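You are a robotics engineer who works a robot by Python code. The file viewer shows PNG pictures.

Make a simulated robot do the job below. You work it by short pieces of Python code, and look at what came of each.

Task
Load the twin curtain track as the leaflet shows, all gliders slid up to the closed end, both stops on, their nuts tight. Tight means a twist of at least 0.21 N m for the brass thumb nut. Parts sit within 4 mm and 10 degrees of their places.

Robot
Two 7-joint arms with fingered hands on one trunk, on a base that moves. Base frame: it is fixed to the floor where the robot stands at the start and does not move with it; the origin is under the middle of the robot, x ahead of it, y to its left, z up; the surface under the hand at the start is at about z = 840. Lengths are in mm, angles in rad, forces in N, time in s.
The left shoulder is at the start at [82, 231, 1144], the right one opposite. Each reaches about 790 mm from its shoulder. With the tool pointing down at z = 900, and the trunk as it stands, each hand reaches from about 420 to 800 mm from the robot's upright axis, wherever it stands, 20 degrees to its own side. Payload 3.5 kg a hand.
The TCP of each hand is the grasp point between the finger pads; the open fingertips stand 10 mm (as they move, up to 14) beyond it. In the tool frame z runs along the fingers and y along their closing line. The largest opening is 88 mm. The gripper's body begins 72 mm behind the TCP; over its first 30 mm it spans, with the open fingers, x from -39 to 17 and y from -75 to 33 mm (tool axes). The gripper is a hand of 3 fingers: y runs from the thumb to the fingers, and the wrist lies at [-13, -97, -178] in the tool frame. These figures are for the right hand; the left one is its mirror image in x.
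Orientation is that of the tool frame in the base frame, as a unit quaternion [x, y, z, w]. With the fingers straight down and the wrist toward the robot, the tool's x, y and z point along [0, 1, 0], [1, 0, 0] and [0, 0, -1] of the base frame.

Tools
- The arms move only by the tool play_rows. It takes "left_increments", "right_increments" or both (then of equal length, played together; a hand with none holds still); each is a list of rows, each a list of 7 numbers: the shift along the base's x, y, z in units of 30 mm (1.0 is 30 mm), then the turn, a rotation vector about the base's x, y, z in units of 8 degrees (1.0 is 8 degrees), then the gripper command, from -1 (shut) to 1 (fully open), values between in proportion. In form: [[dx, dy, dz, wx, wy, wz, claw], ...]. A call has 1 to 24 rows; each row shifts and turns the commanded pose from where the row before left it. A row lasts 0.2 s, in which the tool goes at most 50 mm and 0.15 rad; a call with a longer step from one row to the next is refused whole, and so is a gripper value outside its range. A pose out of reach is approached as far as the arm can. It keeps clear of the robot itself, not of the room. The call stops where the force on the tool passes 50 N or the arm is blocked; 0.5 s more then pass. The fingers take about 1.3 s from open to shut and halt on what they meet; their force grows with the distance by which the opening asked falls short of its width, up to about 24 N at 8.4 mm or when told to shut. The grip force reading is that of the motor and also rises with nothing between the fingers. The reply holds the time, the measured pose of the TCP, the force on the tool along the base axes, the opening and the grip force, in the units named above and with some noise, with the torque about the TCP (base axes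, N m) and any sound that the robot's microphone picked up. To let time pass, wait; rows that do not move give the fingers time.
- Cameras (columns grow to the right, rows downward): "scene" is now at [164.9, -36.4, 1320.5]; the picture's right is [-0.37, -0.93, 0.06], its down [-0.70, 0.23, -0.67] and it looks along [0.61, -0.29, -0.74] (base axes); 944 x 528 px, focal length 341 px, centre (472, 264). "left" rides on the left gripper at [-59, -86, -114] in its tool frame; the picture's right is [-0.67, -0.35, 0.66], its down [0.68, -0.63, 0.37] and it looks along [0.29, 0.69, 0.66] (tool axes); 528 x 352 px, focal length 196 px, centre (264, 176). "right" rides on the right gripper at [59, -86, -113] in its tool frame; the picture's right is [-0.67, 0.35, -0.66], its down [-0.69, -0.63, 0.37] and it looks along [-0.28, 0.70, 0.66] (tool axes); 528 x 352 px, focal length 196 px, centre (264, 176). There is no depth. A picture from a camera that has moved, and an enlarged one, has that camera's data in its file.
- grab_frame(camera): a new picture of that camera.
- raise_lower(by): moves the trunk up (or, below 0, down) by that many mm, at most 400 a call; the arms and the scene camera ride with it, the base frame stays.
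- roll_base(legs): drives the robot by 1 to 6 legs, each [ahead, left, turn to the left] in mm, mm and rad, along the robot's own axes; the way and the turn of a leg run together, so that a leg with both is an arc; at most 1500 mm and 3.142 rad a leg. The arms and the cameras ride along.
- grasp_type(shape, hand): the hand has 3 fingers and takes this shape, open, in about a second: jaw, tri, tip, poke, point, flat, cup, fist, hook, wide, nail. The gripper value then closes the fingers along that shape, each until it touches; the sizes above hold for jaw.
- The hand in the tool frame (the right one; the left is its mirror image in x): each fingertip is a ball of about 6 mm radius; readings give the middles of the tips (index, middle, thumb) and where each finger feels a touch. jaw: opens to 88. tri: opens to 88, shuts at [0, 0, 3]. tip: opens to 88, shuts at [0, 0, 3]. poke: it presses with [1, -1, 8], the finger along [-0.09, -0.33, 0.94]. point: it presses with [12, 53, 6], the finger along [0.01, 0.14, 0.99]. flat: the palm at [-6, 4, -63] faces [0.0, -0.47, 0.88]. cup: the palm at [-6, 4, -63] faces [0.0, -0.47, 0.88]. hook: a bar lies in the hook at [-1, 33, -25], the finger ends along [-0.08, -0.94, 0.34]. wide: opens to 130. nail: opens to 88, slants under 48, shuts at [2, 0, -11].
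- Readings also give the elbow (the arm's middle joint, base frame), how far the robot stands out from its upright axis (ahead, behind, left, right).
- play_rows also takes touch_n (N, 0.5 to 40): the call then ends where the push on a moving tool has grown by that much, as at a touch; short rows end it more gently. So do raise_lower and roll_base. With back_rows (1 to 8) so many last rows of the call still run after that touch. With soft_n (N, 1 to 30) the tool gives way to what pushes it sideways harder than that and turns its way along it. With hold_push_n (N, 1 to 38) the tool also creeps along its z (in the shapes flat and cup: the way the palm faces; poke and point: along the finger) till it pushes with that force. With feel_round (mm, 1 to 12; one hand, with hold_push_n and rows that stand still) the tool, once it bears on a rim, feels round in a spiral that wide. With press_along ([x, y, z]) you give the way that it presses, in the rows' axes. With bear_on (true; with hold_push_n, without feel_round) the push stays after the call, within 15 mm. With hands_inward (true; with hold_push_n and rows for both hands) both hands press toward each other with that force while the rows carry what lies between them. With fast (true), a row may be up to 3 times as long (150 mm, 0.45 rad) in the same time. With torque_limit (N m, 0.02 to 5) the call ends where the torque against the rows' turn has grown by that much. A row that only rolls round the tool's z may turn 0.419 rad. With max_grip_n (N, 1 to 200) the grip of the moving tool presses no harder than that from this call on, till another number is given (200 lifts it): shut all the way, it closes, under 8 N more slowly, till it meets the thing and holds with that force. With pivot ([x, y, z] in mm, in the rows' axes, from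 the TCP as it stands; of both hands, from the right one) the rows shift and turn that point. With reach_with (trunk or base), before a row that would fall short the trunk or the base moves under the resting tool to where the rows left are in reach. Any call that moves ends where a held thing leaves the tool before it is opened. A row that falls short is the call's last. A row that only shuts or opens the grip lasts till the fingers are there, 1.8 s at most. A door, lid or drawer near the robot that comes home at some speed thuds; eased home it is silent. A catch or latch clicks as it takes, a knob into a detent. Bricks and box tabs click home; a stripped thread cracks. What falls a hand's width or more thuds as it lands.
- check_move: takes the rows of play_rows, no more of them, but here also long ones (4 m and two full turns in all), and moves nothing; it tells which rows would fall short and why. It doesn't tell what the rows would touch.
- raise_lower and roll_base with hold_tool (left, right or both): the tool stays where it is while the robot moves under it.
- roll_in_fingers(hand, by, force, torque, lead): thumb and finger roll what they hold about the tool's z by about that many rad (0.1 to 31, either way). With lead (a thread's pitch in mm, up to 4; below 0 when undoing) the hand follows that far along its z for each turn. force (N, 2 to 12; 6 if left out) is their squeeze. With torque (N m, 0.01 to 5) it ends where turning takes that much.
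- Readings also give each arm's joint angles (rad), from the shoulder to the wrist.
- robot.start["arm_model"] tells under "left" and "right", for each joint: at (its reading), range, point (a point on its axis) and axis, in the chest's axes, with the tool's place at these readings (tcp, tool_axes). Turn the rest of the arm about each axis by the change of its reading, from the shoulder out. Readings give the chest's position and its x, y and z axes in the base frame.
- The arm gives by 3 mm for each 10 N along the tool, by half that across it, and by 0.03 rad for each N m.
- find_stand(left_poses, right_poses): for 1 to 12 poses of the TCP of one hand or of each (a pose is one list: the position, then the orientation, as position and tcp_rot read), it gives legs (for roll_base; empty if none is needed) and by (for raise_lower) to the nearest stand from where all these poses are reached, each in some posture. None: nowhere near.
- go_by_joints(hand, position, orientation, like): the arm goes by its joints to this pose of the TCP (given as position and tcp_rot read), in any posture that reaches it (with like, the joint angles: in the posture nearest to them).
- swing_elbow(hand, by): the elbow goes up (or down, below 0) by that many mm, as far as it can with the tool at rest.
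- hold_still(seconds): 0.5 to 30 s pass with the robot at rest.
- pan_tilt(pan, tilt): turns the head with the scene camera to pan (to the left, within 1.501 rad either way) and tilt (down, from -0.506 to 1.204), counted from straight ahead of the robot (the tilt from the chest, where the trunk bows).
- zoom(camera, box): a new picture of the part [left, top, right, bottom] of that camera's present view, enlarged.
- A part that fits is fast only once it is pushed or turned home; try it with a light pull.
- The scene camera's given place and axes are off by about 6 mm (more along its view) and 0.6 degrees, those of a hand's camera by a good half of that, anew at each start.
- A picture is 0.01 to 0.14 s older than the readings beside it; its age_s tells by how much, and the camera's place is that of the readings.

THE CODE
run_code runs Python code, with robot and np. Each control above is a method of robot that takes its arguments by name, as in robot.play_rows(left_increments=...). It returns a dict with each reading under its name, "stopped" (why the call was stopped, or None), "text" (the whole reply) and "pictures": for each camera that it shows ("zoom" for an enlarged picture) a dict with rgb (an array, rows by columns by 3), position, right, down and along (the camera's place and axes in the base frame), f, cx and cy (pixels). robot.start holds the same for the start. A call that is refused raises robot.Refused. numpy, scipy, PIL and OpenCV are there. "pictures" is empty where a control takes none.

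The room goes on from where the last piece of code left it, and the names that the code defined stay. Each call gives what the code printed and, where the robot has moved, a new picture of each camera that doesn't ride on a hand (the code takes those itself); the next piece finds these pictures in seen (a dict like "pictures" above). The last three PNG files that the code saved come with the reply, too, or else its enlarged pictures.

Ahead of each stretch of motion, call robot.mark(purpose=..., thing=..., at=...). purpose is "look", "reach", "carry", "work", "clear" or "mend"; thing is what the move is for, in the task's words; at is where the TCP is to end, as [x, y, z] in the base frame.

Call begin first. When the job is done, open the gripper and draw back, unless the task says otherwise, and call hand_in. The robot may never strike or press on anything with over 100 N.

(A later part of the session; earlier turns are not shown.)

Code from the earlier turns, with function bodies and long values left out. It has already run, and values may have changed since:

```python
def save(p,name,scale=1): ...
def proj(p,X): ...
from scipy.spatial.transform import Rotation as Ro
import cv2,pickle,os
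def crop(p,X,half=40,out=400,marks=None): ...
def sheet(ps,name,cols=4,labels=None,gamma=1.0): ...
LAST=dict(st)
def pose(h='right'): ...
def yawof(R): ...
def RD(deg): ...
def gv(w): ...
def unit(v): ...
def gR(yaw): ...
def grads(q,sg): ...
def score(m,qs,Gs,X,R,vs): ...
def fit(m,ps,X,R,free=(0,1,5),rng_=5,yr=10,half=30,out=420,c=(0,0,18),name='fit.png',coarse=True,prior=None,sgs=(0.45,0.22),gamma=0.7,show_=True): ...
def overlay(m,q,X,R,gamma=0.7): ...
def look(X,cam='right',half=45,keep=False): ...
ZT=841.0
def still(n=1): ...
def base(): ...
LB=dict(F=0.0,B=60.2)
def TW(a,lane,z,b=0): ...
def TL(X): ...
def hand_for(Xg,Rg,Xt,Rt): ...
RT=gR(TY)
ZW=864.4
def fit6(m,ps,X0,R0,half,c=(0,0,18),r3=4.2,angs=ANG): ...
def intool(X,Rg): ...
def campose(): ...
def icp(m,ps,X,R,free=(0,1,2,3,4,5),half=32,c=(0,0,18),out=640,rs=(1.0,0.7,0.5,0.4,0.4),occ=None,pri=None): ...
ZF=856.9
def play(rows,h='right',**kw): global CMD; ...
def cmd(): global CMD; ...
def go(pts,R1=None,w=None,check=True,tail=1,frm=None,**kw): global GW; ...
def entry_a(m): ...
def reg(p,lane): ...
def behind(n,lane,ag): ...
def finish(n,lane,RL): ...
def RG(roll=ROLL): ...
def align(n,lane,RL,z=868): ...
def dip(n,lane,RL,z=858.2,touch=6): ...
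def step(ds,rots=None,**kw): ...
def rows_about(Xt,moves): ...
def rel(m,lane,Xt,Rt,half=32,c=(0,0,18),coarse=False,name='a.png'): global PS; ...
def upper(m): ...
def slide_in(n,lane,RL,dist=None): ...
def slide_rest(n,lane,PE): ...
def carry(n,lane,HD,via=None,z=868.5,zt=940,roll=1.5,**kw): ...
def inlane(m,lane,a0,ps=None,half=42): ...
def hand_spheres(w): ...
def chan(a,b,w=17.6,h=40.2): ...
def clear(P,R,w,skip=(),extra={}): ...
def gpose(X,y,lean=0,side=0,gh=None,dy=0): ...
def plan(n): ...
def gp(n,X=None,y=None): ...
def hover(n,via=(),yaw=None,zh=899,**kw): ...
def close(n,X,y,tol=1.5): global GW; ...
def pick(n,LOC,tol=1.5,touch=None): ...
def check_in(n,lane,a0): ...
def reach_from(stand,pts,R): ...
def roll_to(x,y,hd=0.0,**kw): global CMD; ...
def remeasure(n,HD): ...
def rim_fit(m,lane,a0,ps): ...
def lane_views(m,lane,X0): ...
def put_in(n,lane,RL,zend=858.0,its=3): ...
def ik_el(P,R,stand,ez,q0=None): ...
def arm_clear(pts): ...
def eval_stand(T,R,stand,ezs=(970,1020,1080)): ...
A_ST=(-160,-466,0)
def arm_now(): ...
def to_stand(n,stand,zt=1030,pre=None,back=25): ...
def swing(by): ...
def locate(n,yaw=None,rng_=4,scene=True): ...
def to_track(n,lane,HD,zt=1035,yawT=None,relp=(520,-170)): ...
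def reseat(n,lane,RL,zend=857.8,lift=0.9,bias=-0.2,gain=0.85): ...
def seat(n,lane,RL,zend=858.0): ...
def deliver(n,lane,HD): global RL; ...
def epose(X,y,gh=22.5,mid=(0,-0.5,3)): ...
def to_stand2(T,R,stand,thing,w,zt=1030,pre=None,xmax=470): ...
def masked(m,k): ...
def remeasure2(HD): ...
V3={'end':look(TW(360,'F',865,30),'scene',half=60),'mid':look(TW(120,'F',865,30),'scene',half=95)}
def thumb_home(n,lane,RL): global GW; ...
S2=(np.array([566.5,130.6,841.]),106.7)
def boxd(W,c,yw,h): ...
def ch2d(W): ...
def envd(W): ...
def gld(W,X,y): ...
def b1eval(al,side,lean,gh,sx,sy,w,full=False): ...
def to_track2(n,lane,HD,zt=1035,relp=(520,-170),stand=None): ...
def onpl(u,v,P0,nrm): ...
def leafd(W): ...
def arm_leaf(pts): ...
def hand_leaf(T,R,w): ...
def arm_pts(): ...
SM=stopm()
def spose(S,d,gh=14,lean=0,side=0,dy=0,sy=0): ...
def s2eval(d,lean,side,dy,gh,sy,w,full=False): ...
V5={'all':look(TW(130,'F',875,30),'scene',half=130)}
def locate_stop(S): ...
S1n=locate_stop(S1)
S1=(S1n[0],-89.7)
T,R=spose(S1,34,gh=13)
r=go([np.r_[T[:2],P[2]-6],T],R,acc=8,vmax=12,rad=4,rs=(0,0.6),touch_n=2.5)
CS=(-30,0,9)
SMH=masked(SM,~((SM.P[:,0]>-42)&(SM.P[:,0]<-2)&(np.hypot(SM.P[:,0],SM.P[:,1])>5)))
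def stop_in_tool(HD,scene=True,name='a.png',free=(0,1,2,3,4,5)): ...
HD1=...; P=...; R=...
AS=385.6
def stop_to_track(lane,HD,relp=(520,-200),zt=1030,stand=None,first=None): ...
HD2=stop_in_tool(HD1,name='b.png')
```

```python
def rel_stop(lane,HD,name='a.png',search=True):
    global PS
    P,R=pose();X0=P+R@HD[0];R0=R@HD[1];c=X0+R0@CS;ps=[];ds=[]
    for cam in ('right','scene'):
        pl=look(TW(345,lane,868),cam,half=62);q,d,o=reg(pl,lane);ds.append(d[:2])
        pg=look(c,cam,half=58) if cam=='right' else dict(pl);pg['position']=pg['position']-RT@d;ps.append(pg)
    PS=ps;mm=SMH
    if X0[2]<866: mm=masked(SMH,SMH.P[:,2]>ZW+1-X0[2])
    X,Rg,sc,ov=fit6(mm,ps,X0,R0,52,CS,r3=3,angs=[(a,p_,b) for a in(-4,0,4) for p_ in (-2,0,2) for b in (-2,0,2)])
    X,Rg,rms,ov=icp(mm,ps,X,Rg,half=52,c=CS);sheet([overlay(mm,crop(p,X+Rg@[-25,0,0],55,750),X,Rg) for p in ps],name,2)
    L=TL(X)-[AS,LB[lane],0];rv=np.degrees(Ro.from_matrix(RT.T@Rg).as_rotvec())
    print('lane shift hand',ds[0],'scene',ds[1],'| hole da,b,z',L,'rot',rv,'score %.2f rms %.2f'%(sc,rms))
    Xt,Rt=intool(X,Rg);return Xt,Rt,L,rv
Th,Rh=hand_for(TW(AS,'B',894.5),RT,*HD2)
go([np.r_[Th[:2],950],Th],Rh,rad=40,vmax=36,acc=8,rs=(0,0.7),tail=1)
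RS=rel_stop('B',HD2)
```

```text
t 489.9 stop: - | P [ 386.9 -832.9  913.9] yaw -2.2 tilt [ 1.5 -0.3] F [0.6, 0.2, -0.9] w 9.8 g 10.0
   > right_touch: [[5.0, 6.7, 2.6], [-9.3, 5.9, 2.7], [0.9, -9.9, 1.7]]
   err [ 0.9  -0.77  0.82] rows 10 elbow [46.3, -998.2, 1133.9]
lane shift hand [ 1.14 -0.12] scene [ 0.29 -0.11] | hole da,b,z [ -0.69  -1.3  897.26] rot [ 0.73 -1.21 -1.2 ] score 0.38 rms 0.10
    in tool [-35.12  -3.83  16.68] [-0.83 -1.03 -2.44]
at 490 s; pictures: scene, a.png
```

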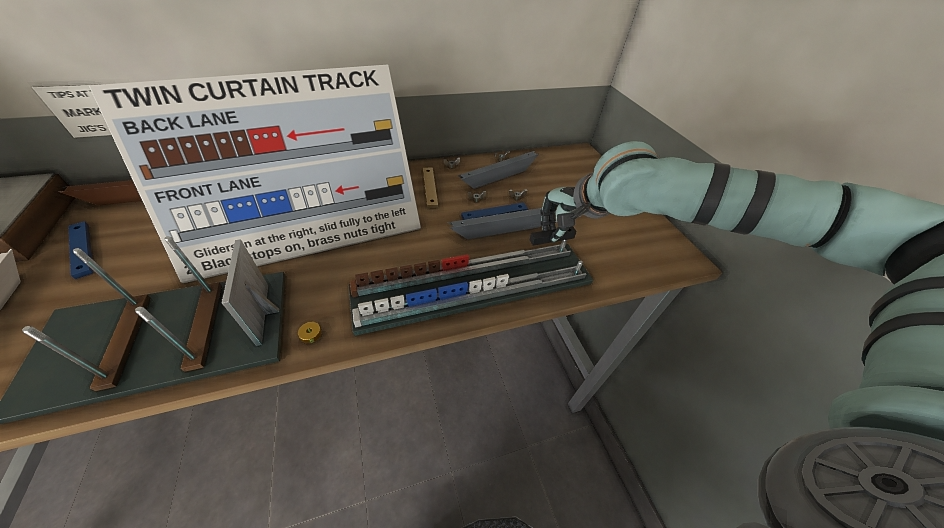

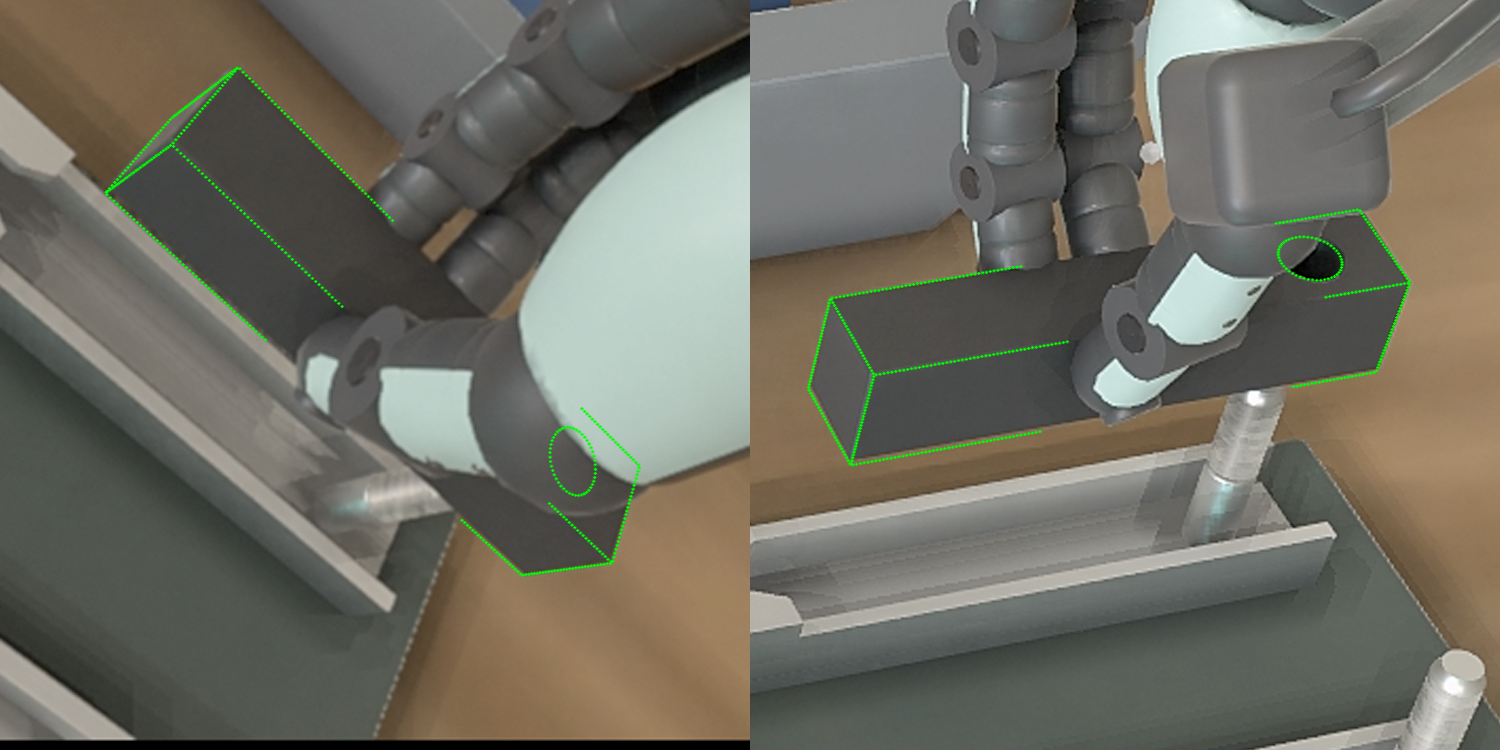

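```python
def draw_stud(q,lane,a=AS,b=0,r=4,col=(255,0,0)):
    q=dict(q);im=(255*(q['rgb']/255.)**0.7).astype(np.uint8);A=TW(a,lane,ZF,b)
    for z,rr in ((ZF,r),(875,r),(889.7,2.7)):
        C=np.r_[A[:2],z];t=np.linspace(0,2*np.pi,40);pts=proj(q,C+rr*np.c_[np.cos(t),np.sin(t),0*t])
        for u,v in pts:cv2.circle(im,(int(u*16-8),int(v*16-8)),14,col,-1,cv2.LINE_AA,4)
    q['rgb']=im;return q
p3,d3,_=reg(V3['end'],'B');p3=dict(V3['end']);p3['position']=p3['position']-RT@d3
sheet([draw_stud(crop(p,TW(AS,l,874),24,450),l) for p,l in ((PS[0],'B'),(PS[1],'B'),(p3,'B'),(p3,'F'))],'a.png',4)
```

```text
at 490 s; pictures: a.png
```

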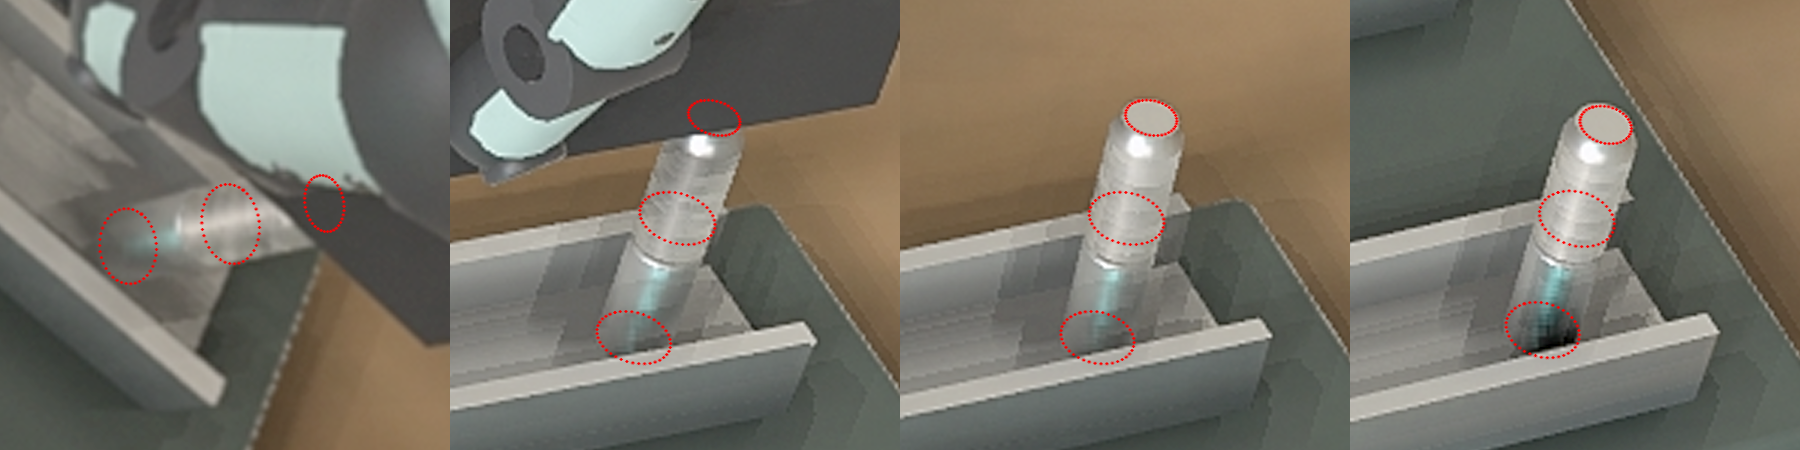

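```python
def stop_down(lane,RS,zto=867.5):
    Xt,Rt,L,rv=RS;z1=min(L[2],892.0);k=int(np.ceil((z1-zto)/3.5))
    mv=[([-L[0]*0.6,-L[1]*0.6,(z1-L[2])/2],-rv*0.6),([-L[0]*0.4,-L[1]*0.4,(z1-L[2])/2],-rv*0.4),([0,0,-1.5],[0,0,0]),([0,0,-2],[0,0,0])]+[([0,0,(zto-z1+3.5)/(k-1)],[0,0,0])]*(k-1)
    r=play(rows_about(Xt,mv)+still(1),touch_n=3.5)
    return rel_stop(lane,(Xt,Rt)),r
RS,r=stop_down('B',RS)
```

```text
t 492.4 stop: - | P [ 386.1 -833.8  883.9] yaw -1.1 tilt [0.9 1. ] F [-0.4, -0.4, 0.7] w 9.7 g 9.8
   > right_touch: [[5.4, 7.7, 3.1], [-8.9, 6.2, 4.1], [0.4, -9.1, 3.3]]
lane shift hand [0.6  0.17] scene [ 0.36 -0.15] | hole da,b,z [ -0.12   1.48 866.62] rot [1.17 1.95 2.82] score 0.30 rms 0.09
    in tool [-35.2   -0.74  16.62] [0.33 0.87 0.5 ]
at 492 s; pictures: scene, a.png
```

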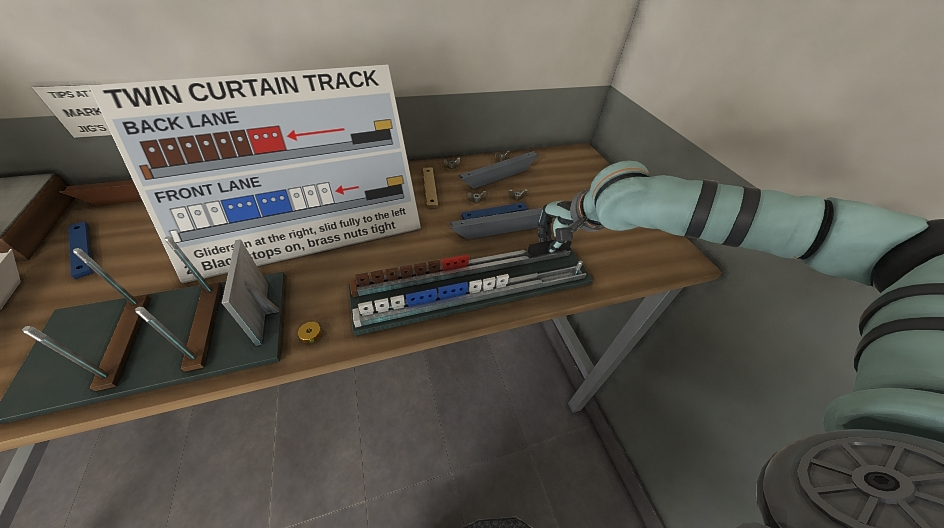

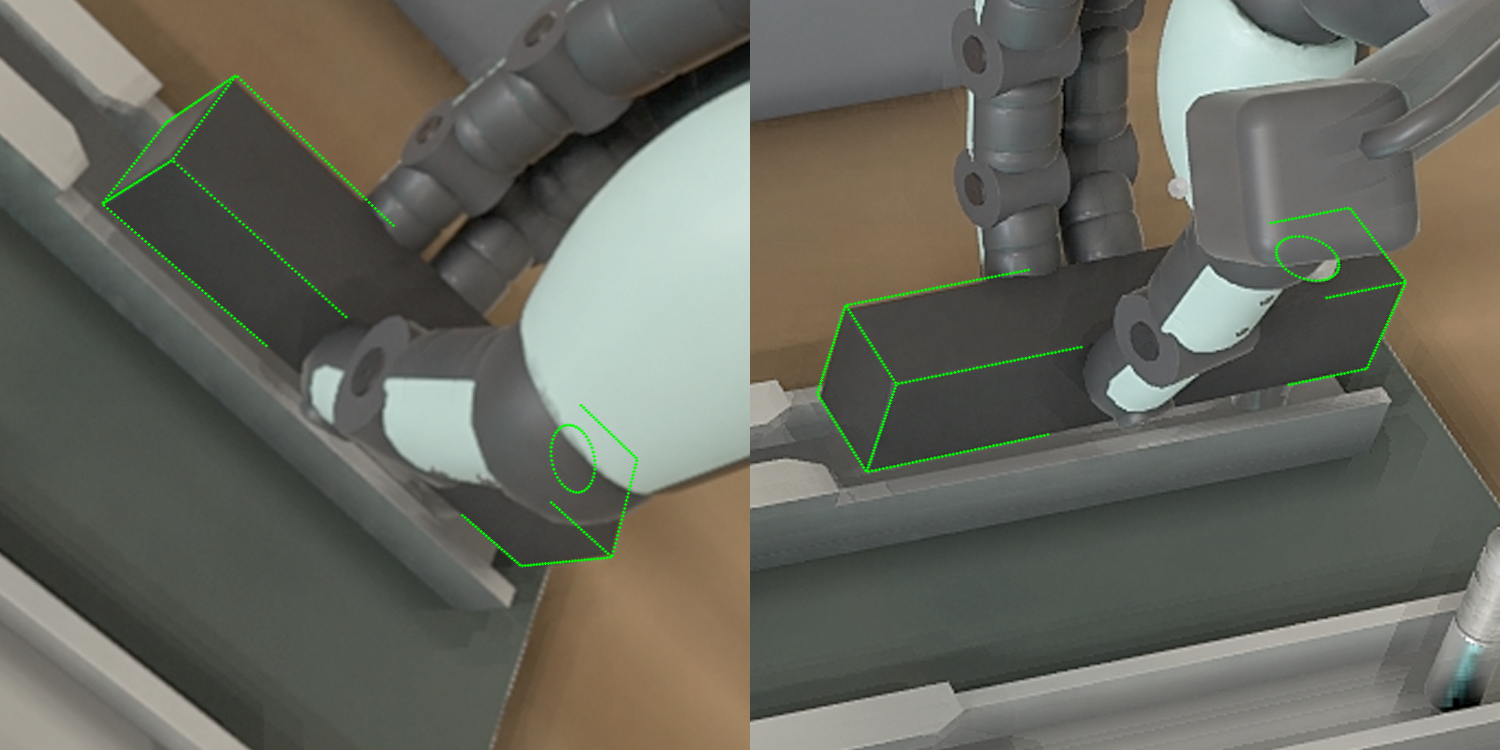

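```python
def stop_multi(lane,ps,z0,mm=None):
    mm=mm or SMH;res=[]
    for b in (-0.6,0.3,1.2):
      for yw in (-1,0.7,2.4):
        for dz in (-1,0.5):
            R0=RT@Ro.from_euler('z',yw,degrees=True).as_matrix()
            X,Rg,rms,ov=icp(mm,ps,TW(AS,lane,z0+dz,b),R0,half=52,c=CS,rs=(1.2,0.9,0.6,0.5,0.4));qs=[crop(p_,X+Rg@CS,52,700) for p_ in ps]
            sc=score(mm,qs,[grads(q,1.6) for q in qs],X,Rg,[mm.vis(Rg.T@(q['position']-X)) for q in qs]);res.append((sc,X,Rg))
    res.sort(key=lambda r:-r[0])
    for sc,X,Rg in res[:6]: print('%.3f'%sc,TL(X)-[AS,LB[lane],0],np.degrees(Ro.from_matrix(RT.T@Rg).as_rotvec()),'far end',TL(X+Rg@[-72,0,0])-[0,LB[lane],0])
    sc,X,Rg=res[0];sheet([overlay(mm,crop(p,X+Rg@[-25,0,0],55,750),X,Rg) for p in ps],'a.png',2)
    return (*intool(X,Rg),TL(X)-[AS,LB[lane],0],np.degrees(Ro.from_matrix(RT.T@Rg).as_rotvec()))
RS=stop_multi('B',PS,866.6)
```

```text
0.481 [ -0.14   1.48 866.65] [1.17 1.95 2.83] far end [313.59  -2.1  869.06]
0.479 [ -0.13   1.46 866.67] [1.12 1.94 2.83] far end [313.6   -2.11 869.07]
0.473 [ -0.05   0.99 866.68] [-1.41  1.43  3.17] far end [313.69  -2.97 868.52]
0.472 [  0.3    1.59 866.33] [0.32 0.37 1.96] far end [313.95  -0.87 866.79]
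0.472 [  0.34   1.62 866.29] [0.29 0.3  1.92] far end [313.98  -0.8  866.66]
0.472 [  0.34   1.61 866.28] [0.28 0.3  1.91] far end [313.98  -0.79 866.65]
    in tool [-35.17  -0.75  16.59] [0.32 0.87 0.51]
at 492 s; pictures: a.png
```

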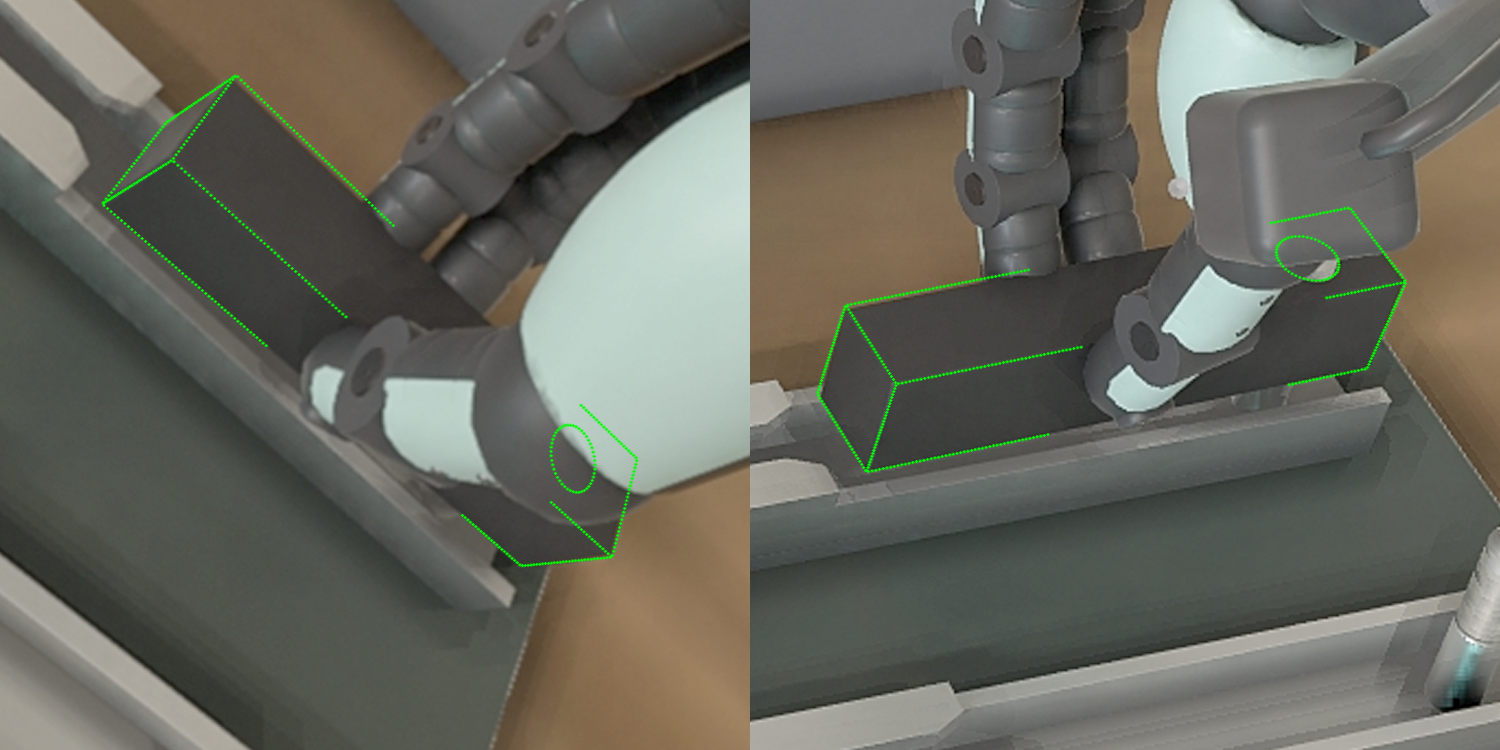

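```python
Xt,Rt,L,rv=RS
r=play(rows_about(Xt,[([0,0,0],[0,-0.6,-2.0]),([0,0,-2],[0,0,0]),([0,0,-2.5],[0,0,0]),([0,0,-2.5],[0,0,0]),([0,0,-2.5],[0,0,0])])+still(1),touch_n=3.5)
RS=rel_stop('B',(Xt,Rt))
```

```text
t 494.0 stop: stopped in row 5 (right hand): the force on the tool changed by as much as was asked; the  | P [ 386.2 -833.3  879.7] yaw -3.1 tilt [1.1 0.5] F [-0.6, 0.3, -0.1] w 9.9 g 9.9
   > right_touch: [[4.6, 6.5, 3.0], [-8.8, 5.6, 4.3], [-0.6, -9.6, 2.2]]
lane shift hand [-0.08 -0.53] scene [ 0.37 -0.02] | hole da,b,z [ -0.37   0.93 862.24] rot [-1.19  0.97  0.77] score 0.33 rms 0.09
    in tool [-35.28  -0.26  17.14] [-2.31  0.46  0.39]
at 494 s; pictures: scene, a.png
```

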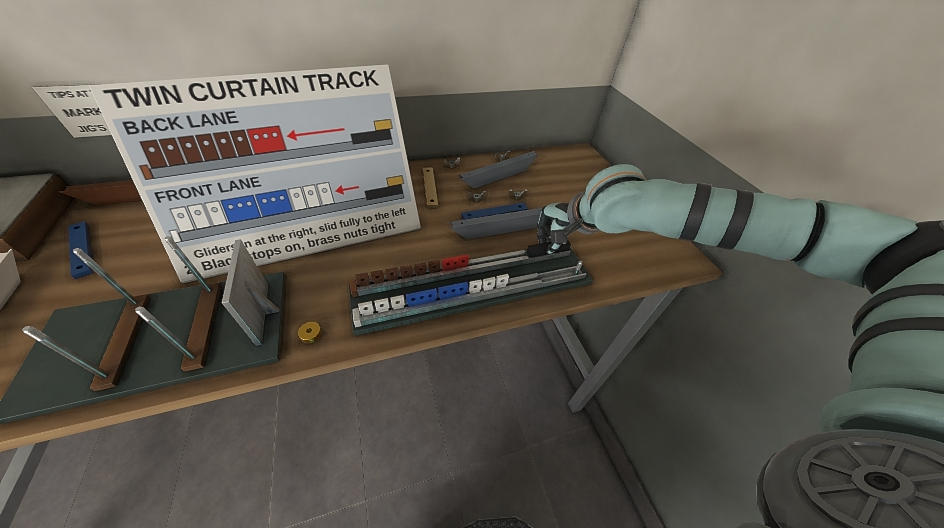

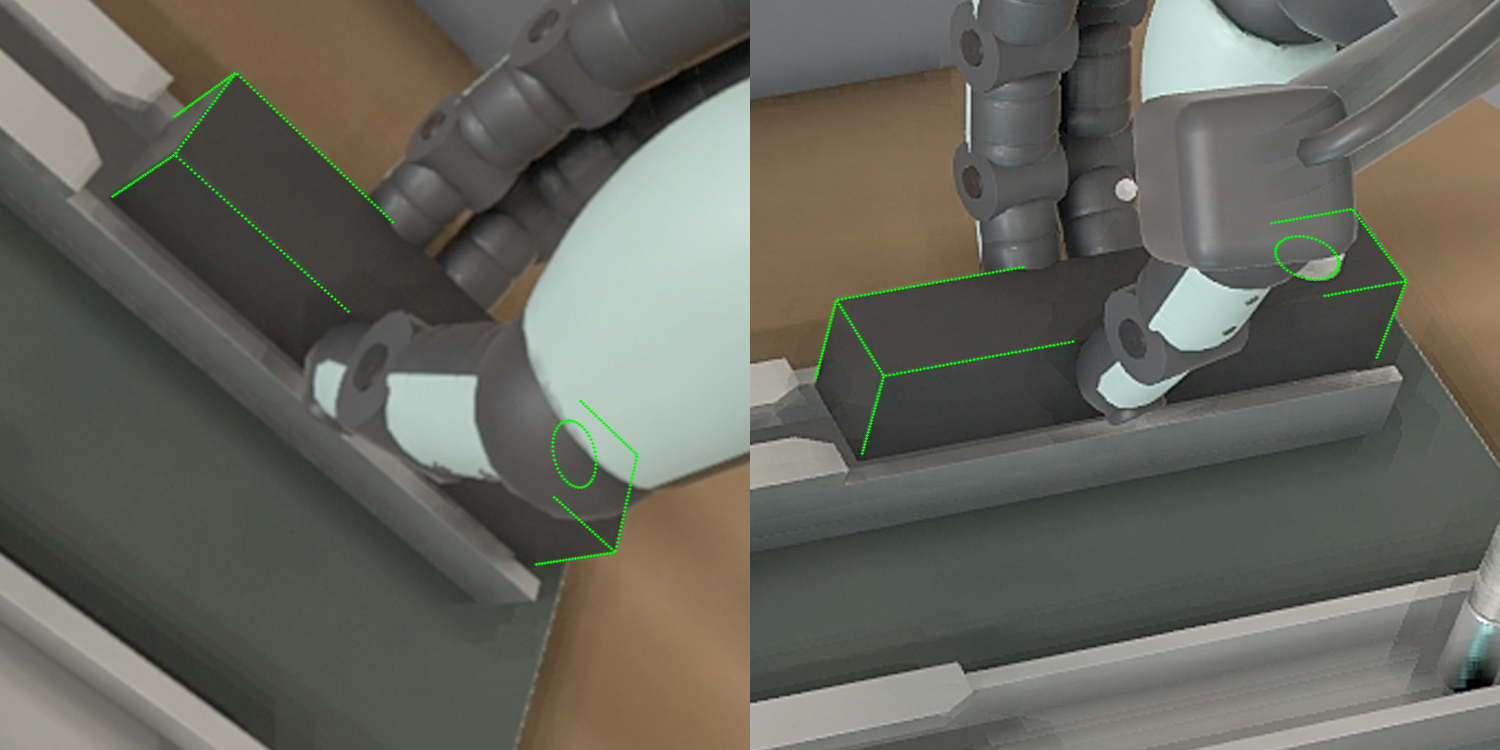

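```python
X=TW(316,'B',865);q1=crop(look(X,'right',half=20),X,17,700);q2=crop(look(X,'scene',half=20),X,17,700)
X=TW(392,'B',864,-6);q3=crop(look(X,'right',half=20),X,17,700);q4=crop(look(X,'scene',half=20),X,17,700)
sheet([q1,q2,q3,q4],'a.png',2,gamma=0.55)
```

```text
at 494 s; pictures: a.png
```

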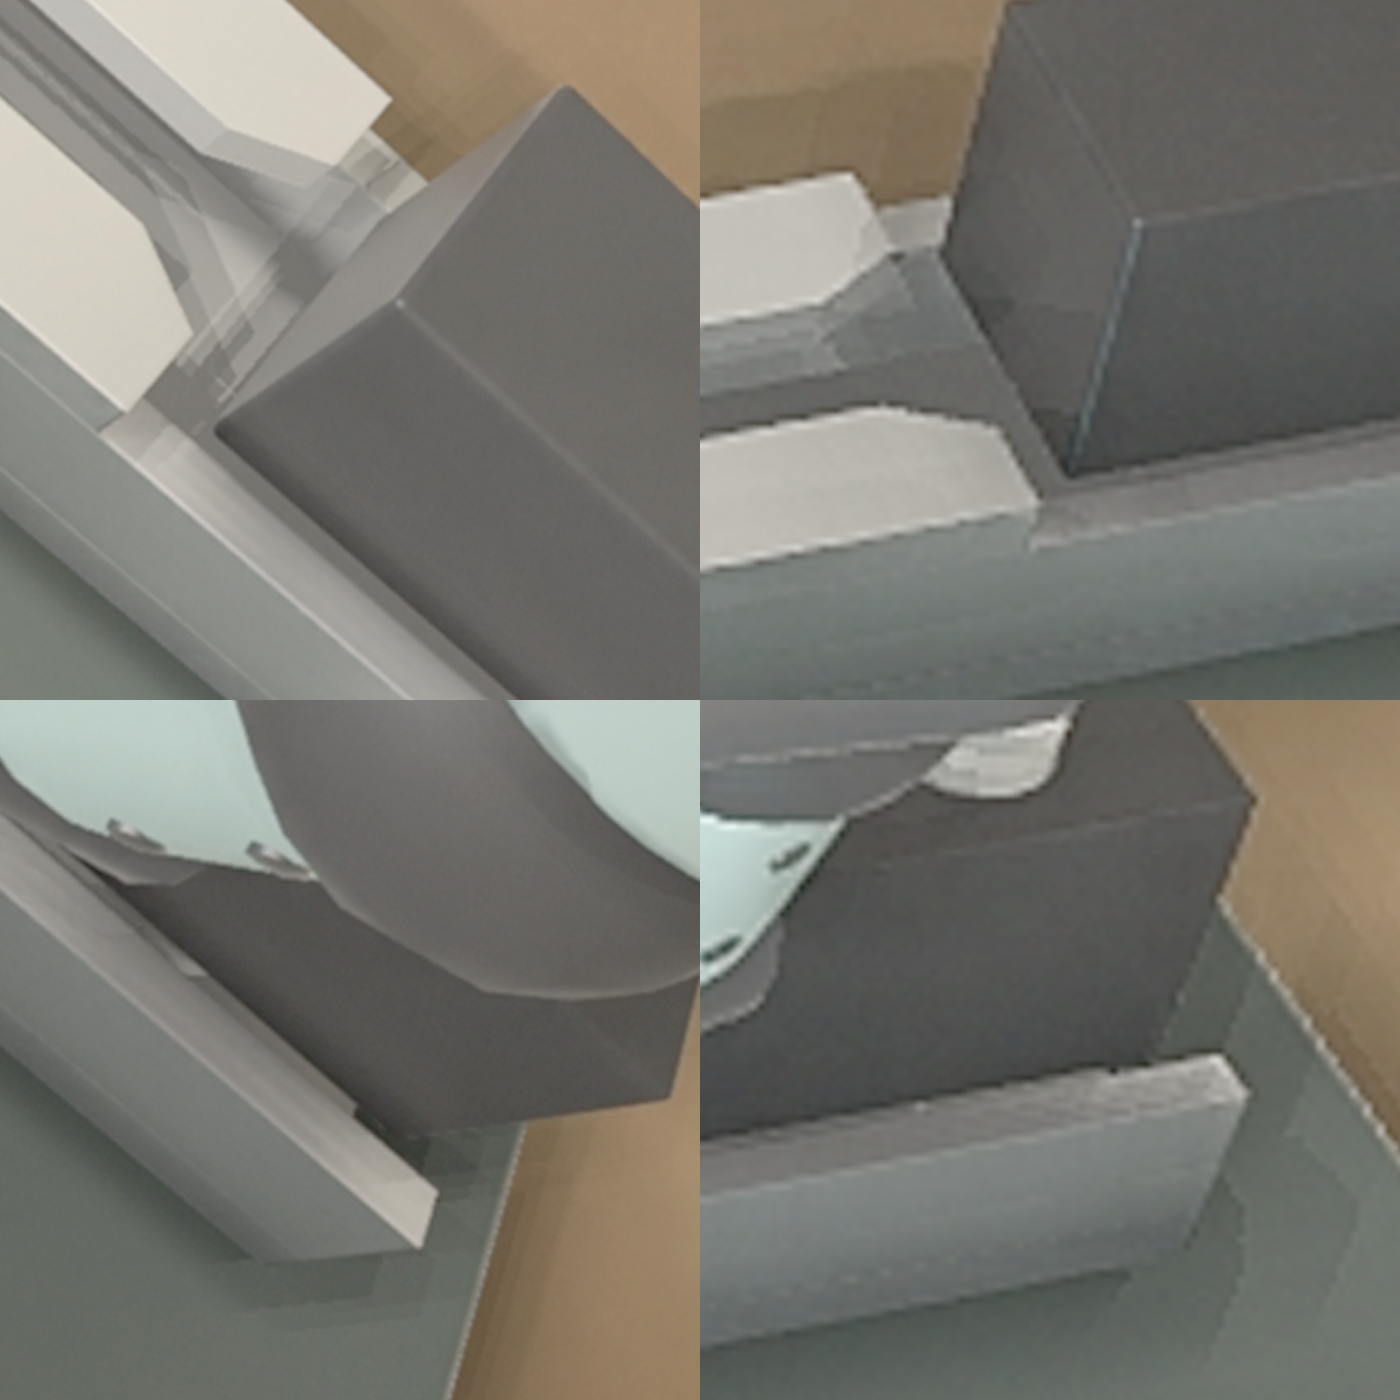

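```python
r=step([[0,-0.5,-0.5],[0,0,-1.6],[0,0,-1.6],[0,0,-1.3]],touch_n=5)
RS=rel_stop('B',RS[:2])
```

```text
t 495.1 stop: - | P [ 387.5 -833.4  873.9] yaw -3.1 tilt [1.1 0.5] F [-0.1, 0.3, -0.2] w 9.9 g 10.4
   > right_touch: [[4.2, 7.1, 2.3], [-9.4, 6.6, 3.8], [-0.1, -10.8, 2.8]]
lane shift hand [-0.22 -0.33] scene [ 0.52 -0.11] | hole da,b,z [ -0.17   0.05 857.29] rot [-1.1   1.01  0.33] score 0.30 rms 0.08
    in tool [-35.44  -2.43  16.24] [-2.21  0.5  -0.06]
at 495 s; pictures: scene, a.png
```

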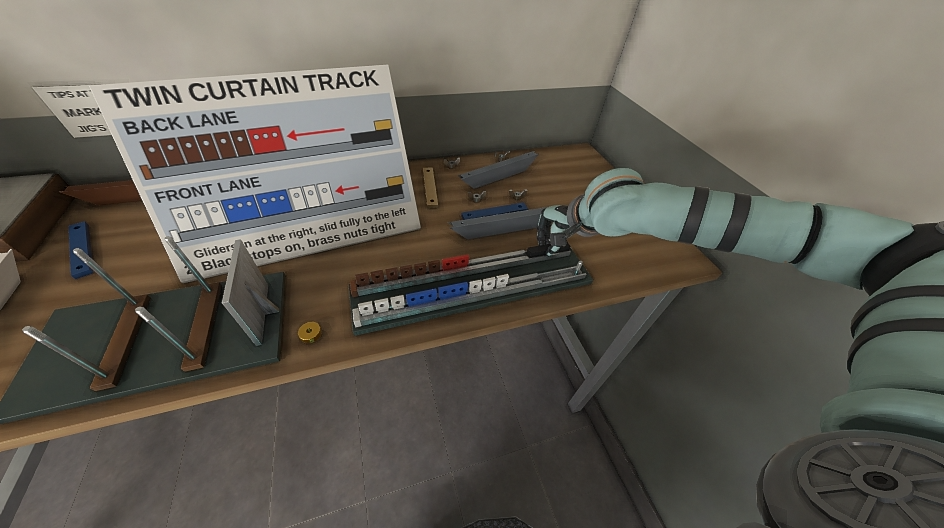

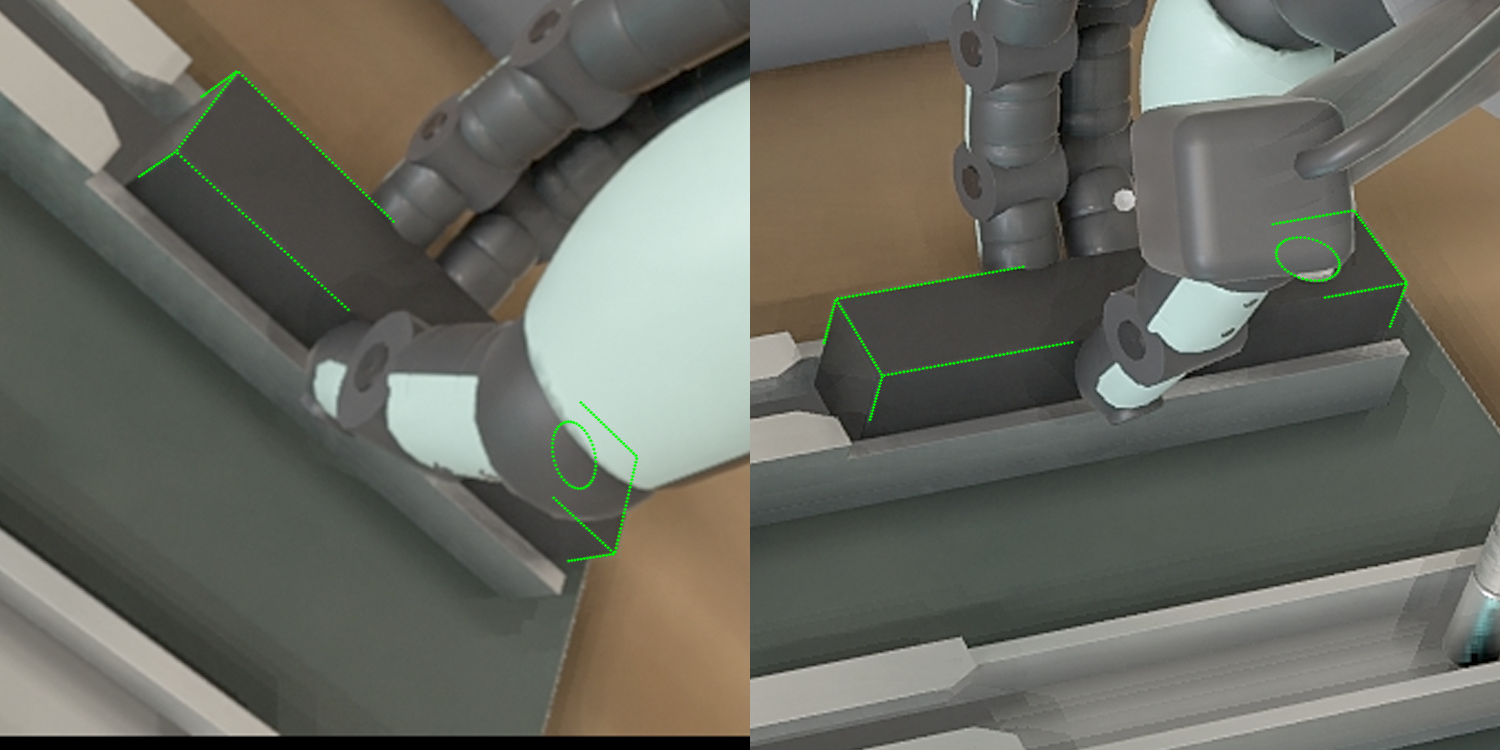

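```python
res=[]
for d in (61,62.5):
 for lean in (12,15,18):
  for side in (0,-6,-12,-18):
   for dy in (-8,0,8):
    for gh in (11.5,12.5):
     for sy in (-0.5,0,0.5,1,1.5):
        e=s2eval(d,lean,side,dy,gh,sy,19.5);tp=np.array(e['tips'])
        if e['s2']<0.3 or tp[:2,2].max()>17.4 or tp[2,2]<7.3 or tp[0,0]<-69.6: continue
        res.append((round(e['ch2'],1),d,lean,side,dy,gh,sy,round(e['s2'],1),round(e['table'],1),e['tips']))
res.sort(reverse=True)
for r_ in res[:8]:print(r_)
e,T,R=s2eval(*res[0][1:7],19.5,full=True);print(T,yawof(R),clear(T,R,19.5,skip=('table','ch2')))
for st in [(40,100,0),(0,100,0),(-40,100,0),(0,0,0),(-40,30,0),(0,180,0)]:
    out=[]
    for ez in (1030,1080,1150):
        q,e,m,pts=ik_el(T,R,st,ez,q0=np.array([1.1,1.1,-0.8,1.4,2.3,-1.6,-0.5]));out.append('ez%d e%.0f m%.2f %s %s'%(pts[3][2],e,m,np.round(q,1),arm_clear(pts)))
    print(st,' | '.join(out))
```

```text
(1.4, 61, 12, -18, 8, 11.5, 0, 0.4, 0.2, [[-69.4, 14.9, 12.8], [-56.1, 16.4, 17.2], [-60.5, -16.3, 7.8]])
(1.2, 62.5, 12, -18, 0, 11.5, -0.5, 0.5, 0.1, [[-68.8, 15.4, 12.7], [-55.4, 15.0, 17.1], [-64.3, -16.7, 7.7]])
(1.0, 62.5, 15, -6, 0, 12.5, -0.5, 0.5, 0.6, [[-69.1, 15.0, 15.8], [-55.0, 15.1, 17.4], [-64.3, -16.6, 8.2]])
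(0.8, 62.5, 12, -18, 0, 11.5, 0, 0.6, 0.2, [[-68.8, 15.9, 12.8], [-55.4, 15.5, 17.2], [-64.3, -16.2, 7.8]])
(0.7, 61, 12, -18, 0, 11.5, -0.5, 0.5, 0.1, [[-67.3, 15.4, 12.7], [-53.9, 15.0, 17.1], [-62.8, -16.7, 7.7]])
(0.5, 62.5, 12, -12, 0, 12.5, -0.5, 0.7, 1.3, [[-69.0, 15.3, 14.3], [-55.2, 15.2, 17.3], [-64.3, -16.8, 8.9]])
(0.5, 61, 15, -6, 0, 12.5, -0.5, 0.5, 0.6, [[-67.6, 15.0, 15.8], [-53.5, 15.1, 17.4], [-62.8, -16.6, 8.2]])
(0.4, 62.5, 15, -6, 0, 11.5, 0, 0.5, -0.3, [[-69.1, 15.5, 14.9], [-55.0, 15.6, 16.5], [-64.3, -16.1, 7.3]])
[505.71 111.89 854.83] 114.70000000000002 (6.1, 'ch1', 58)
(40, 100, 0) ez1030 e0 m0.75 [ 1.2  0.8 -1.1  1.7  2.1 -0.9 -1. ] (-5, 'stud4') | ez1080 e0 m0.56 [ 1.4  0.8 -1.4  1.7  2.3 -0.7 -1.2] (16, 'stud1') | ez1149 e0 m0.00 [ 1.7  0.8 -1.8  1.7  2.9 -0.5 -1.7] (45, 'stud1')
(0, 100, 0) ez1030 e0 m0.63 [ 1.2  0.7 -1.1  1.5  2.2 -1.  -1.1] (-5, 'stud4') | ez1080 e0 m0.39 [ 1.4  0.8 -1.4  1.5  2.5 -0.8 -1.3] (25, 'stud1') | ez1132 e1 m0.00 [ 1.6  0.8 -1.7  1.5  2.9 -0.6 -1.6] (44, 'stud1')
(-40, 100, 0) ez1029 e0 m0.54 [ 1.3  0.6 -1.1  1.3  2.3 -1.1 -1.2] (-8, 'stud2') | ez1080 e0 m0.24 [ 1.5  0.7 -1.4  1.3  2.6 -0.9 -1.4] (27, 'stud2') | ez1112 e2 m0.00 [ 1.6  0.7 -1.6  1.3  2.9 -0.8 -1.6] (46, 'stud1')
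(0, 0, 0) ez1030 e0 m0.73 [ 1.3  0.4 -1.2  1.3  2.1 -0.9 -1. ] (-7, 'stud4') | ez1080 e0 m0.43 [ 1.5  0.5 -1.5  1.3  2.4 -0.7 -1.2] (18, 'stud1') | ez1126 e1 m0.00 [ 1.7  0.5 -1.7  1.3  2.9 -0.6 -1.5] (39, 'stud1')
(-40, 30, 0) ez1030 e0 m0.60 [ 1.3  0.4 -1.1  1.1  2.3 -1.1 -1.1] (-5, 'stud2') | ez1080 e0 m0.25 [ 1.5  0.5 -1.5  1.1  2.6 -0.9 -1.4] (30, 'stud2') | ez1108 e2 m0.00 [ 1.6  0.5 -1.7  1.2  2.9 -0.8 -1.5] (42, 'stud1')
(0, 180, 0) ez1029 e0 m0.52 [ 1.1  0.9 -1.   1.6  2.3 -1.1 -1.2] (-8, 'stud2') | ez1080 e0 m0.30 [ 1.3  1.  -1.3  1.6  2.6 -0.9 -1.4] (27, 'stud2') | ez1129 e1 m0.00 [ 1.6  1.  -1.7  1.6  2.9 -0.8 -1.7] (51, 'stud1')
at 495 s; pictures: none, as the robot has not moved
```

```python
THJ=np.array([0,-16.2,2.7])
def hookpose(H,yaw,side,z=863.3):
    R=RD(yaw)@Ro.from_euler('y',side,degrees=True).as_matrix();return np.r_[H[:2],z]-R@THJ,R
for yaw in (-25,-15,-5,5):
  for side in (0,10,15):
    T,R=hookpose(S2[0],yaw,side);S=hand_spheres(18);W=T+S[:,:3]@R.T;Ws=W[None]+np.arange(0,40,4)[:,None,None]*np.array([0,0,1.]);d=ch2d(Ws)-S[:,3]
    print(yaw,side,'ch2 fingers %.1f thumb %.1f'%(d[:,:42].min(),d[:,42:63].min()),'stop-fingers %.1f'%((envd(W[:42])['s2']-S[:42,3]).min()))
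H1=np.array([585,76.])
for st in [(0,170,0),(0,240,0),(-20,220,0),(20,270,0)]:
    print(st,eval_stand(*hookpose(S2[0],-15,10),st,ezs=(1080,1130)),'||',eval_stand(*hookpose(H1,54,0),st,ezs=(1080,1130)))
```

```text
-25 0 ch2 fingers 12.4 thumb 0.3 stop-fingers 10.8
-25 10 ch2 fingers 12.4 thumb 3.3 stop-fingers 11.0
-25 15 ch2 fingers 12.5 thumb 4.3 stop-fingers 11.1
-15 0 ch2 fingers 7.0 thumb 1.8 stop-fingers 11.3
-15 10 ch2 fingers 7.0 thumb 4.4 stop-fingers 11.5
-15 15 ch2 fingers 7.1 thumb 4.4 stop-fingers 11.6
-5 0 ch2 fingers 1.5 thumb 3.3 stop-fingers 12.3
-5 10 ch2 fingers 1.5 thumb 4.4 stop-fingers 12.0
-5 15 ch2 fingers 1.6 thumb 4.4 stop-fingers 11.8
5 0 ch2 fingers -5.6 thumb 4.4 stop-fingers 12.4
5 10 ch2 fingers -3.8 thumb 4.4 stop-fingers 12.1
5 15 ch2 fingers -3.7 thumb 4.4 stop-fingers 11.9
(0, 170, 0) ez1080: e0 m0.81 q4 1.7 (43, 'stud2') | ez1129: e0 m0.73 q4 1.7 (94, 'stud2') || ez1079: e0 m1.05 q4 1.5 (44, 'stud2') | ez1130: e0 m1.01 q4 1.5 (78, 'stud1')
(0, 240, 0) ez1080: e0 m0.74 q4 1.8 (46, 'stud2') | ez1130: e0 m0.74 q4 1.8 (95, 'stud2') || ez1079: e0 m1.03 q4 1.5 (44, 'stud2') | ez1130: e0 m0.87 q4 1.5 (82, 'stud2')
(-20, 220, 0) ez1080: e0 m0.86 q4 1.7 (48, 'stud2') | ez1130: e0 m0.86 q4 1.7 (96, 'stud2') || ez1080: e0 m1.00 q4 1.4 (45, 'stud2') | ez1129: e0 m0.81 q4 1.4 (83, 'stud2')
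(20, 270, 0) ez1080: e0 m0.62 q4 1.9 (46, 'stud2') | ez1129: e0 m0.62 q4 1.9 (95, 'stud2') || ez1080: e0 m0.93 q4 1.6 (44, 'stud2') | ez1129: e0 m0.89 q4 1.6 (83, 'stud2')
at 495 s; pictures: none, as the robot has not moved
```

```python
robot.mark(purpose='clear',thing='black stop',at=(cmd()+[0,0,50]).tolist())
GW=gv(24);play(still(1))
T,R=hookpose(S2[0],-15,10)
b=base();st=(-10,200,0);Rz=Ro.from_euler('z',b[2]).as_matrix();Tr=Rz@(np.r_[T[:2],1030]-[st[0],st[1],0])+[b[0],b[1],0];Tr[0]=min(Tr[0],430)
robot.mark(purpose='reach',thing='second black stop',at=T.tolist())
go([cmd()+[0,0,70],Tr],Rz@R,w=18,rad=45,rs=(0.3,1),tail=0,acc=10,gs=(0.5,1))
X=TW(355,'F',870,30);V5['s1']=look(X,'scene',half=65);save(crop(V5['s1'],X,62,700),'b.png')
roll_to(*st)
go([np.r_[T[:2],965],np.r_[T[:2],893]],R,w=18,rad=30,rs=(0,0.7),vmax=30,acc=9);print(arm_now(),LAST['right_fingertips'])
S2n=locate_stop(S2);print(S2n)
```

```text
t 496.4 stop: - | P [ 387.5 -833.1  873.6] yaw -3.1 tilt [1.1 0.5] F [-0.4, 0.3, 0.6] w 22.4 g 0.1
   > right_mean force: [-0.19, 0.22, -0.11]
t 499.9 stop: - | P [ 430.2 -546.6 1030.2] yaw -13.8 tilt [2.4 9.3] F [-0.4, -0.6, 0.4] w 17.8 g 0.2
   err [0.2  0.36 0.2 ] rows 13 elbow [217.9, -826.3, 1150.8]
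t 504.1 stop: - | P [ 573.3  109.5 1031. ] yaw -14.9 tilt [2.5 9.3] F [-0.9, 0.7, -0.3] w 17.8 g 0.1
   base [-7.7, 181.5, -0.005] elbow [354.3, -171.1, 1149.5] out [624.0, 250.0, 579.0, 413.0]
t 506.2 stop: - | P [582.7 125.9 893.5] yaw -14.9 tilt [2.6 9.7] F [0.6, -1.4, 0.1] w 17.8 g 0.1
   err [ 0.67 -0.05  0.5 ] rows 8 elbow [355.6, -153.8, 1066.4]
(32, 'stud2') [[4.3, 15.5, 4.3], [-8.5, 14.8, 3.8], [-0.2, -16.2, 2.5]]
hand [566.57 130.4  841.  ] from cmd [566.79 131.25 841.  ] 106.3 0.28 scene [566.52 130.73 841.  ] 106.6 0.37
(array([566.6 , 130.75, 841.  ]), np.float64(106.2846858336937))
at 506 s; pictures: scene, b.png, a.png
```

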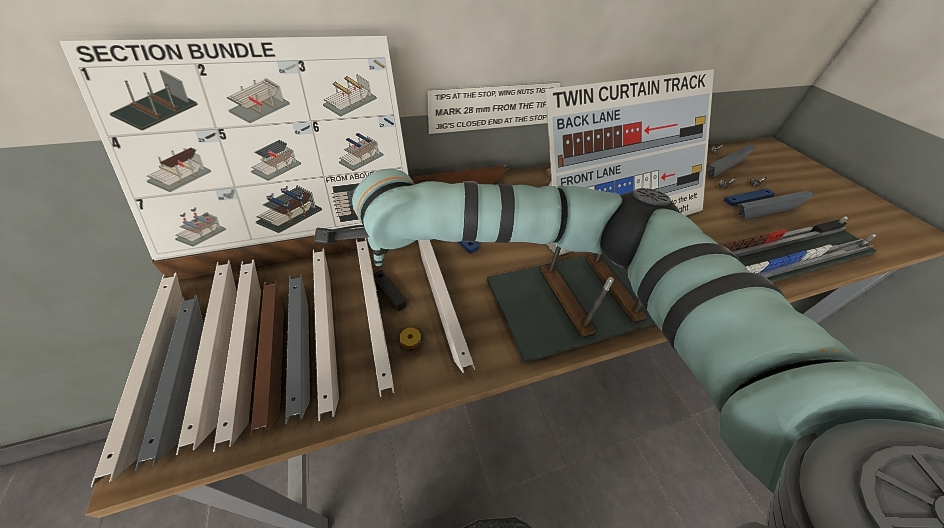

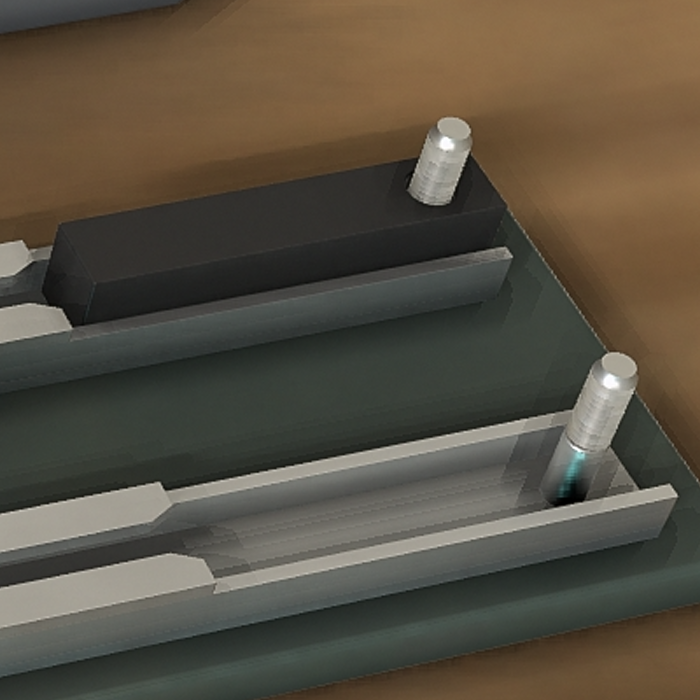

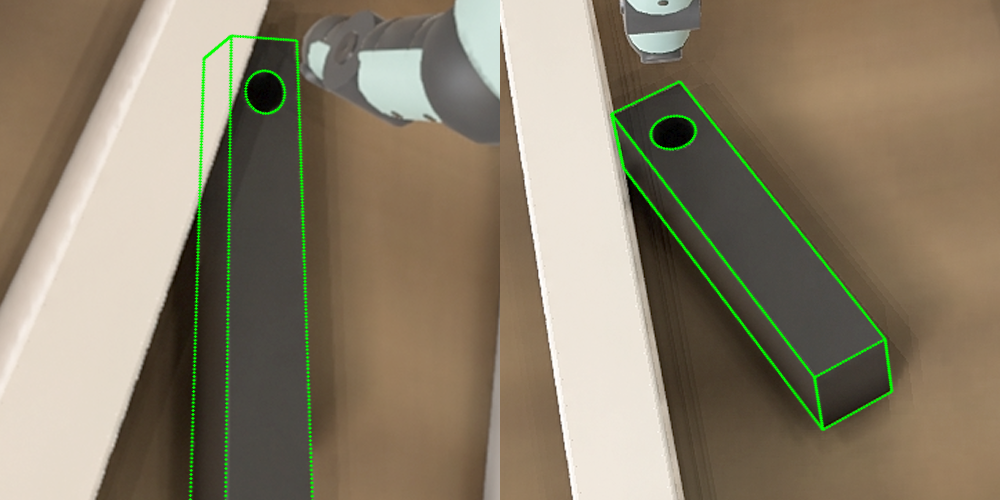

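```python
P0=cmd();swing(55);print(arm_now())
T,R=hookpose(S2n[0],-15,10,z=861.8);CMD=P0
r=go([np.r_[T[:2],P0[2]-6],np.r_[T[:2],T[2]+7]],R,acc=7,vmax=10,rad=3,tail=0,touch_n=2.5)
if not r['stopped']: r=go([T],R,acc=2,vmax=2,touch_n=1.8,tail=0)
P,R_=pose();print('ball',P+R_@np.array(LAST['right_fingertips'][2]),arm_now())
X=np.r_[S2n[0][:2],862];sheet([crop(look(X,c,half=30),X,28,600) for c in('right','scene')],'a.png',2,gamma=0.6)
```

```text
t 507.1 stop: - | P [582.8 125.7 893.7] yaw -15.1 tilt [2.7 9.7] F [0.8, 0.1, -0.8] w 17.8 g 0.1
   elbow [357.5, -150.1, 1117.4] [1.566, 0.752, -1.391, 1.691, 1.285, -1.513, 2.185]
(80, 'stud2')
t 508.5 stop: - | P [583.  125.2 871. ] yaw -15.1 tilt [2.6 9.6] F [0.3, 0.3, -0.6] w 17.8 g 0.1
   err [ 0.88 -0.9  -0.46] rows 4 elbow [361.5, -150.7, 1101.9]
t 509.8 stop: - | P [580.9 126.4 864.9] yaw -15.1 tilt [2.7 9.7] F [0.3, 0.1, 1.8] w 17.6 g 0.2
   > right_touch: [-, -, [-4.2, -17.9, 7.0]]
   err [-1.22  0.3   0.44] rows 5 elbow [364.0, -151.4, 1099.2]
ball [566.51 130.65 862.31] (62, 'stud2')
at 510 s; pictures: scene, a.png
```

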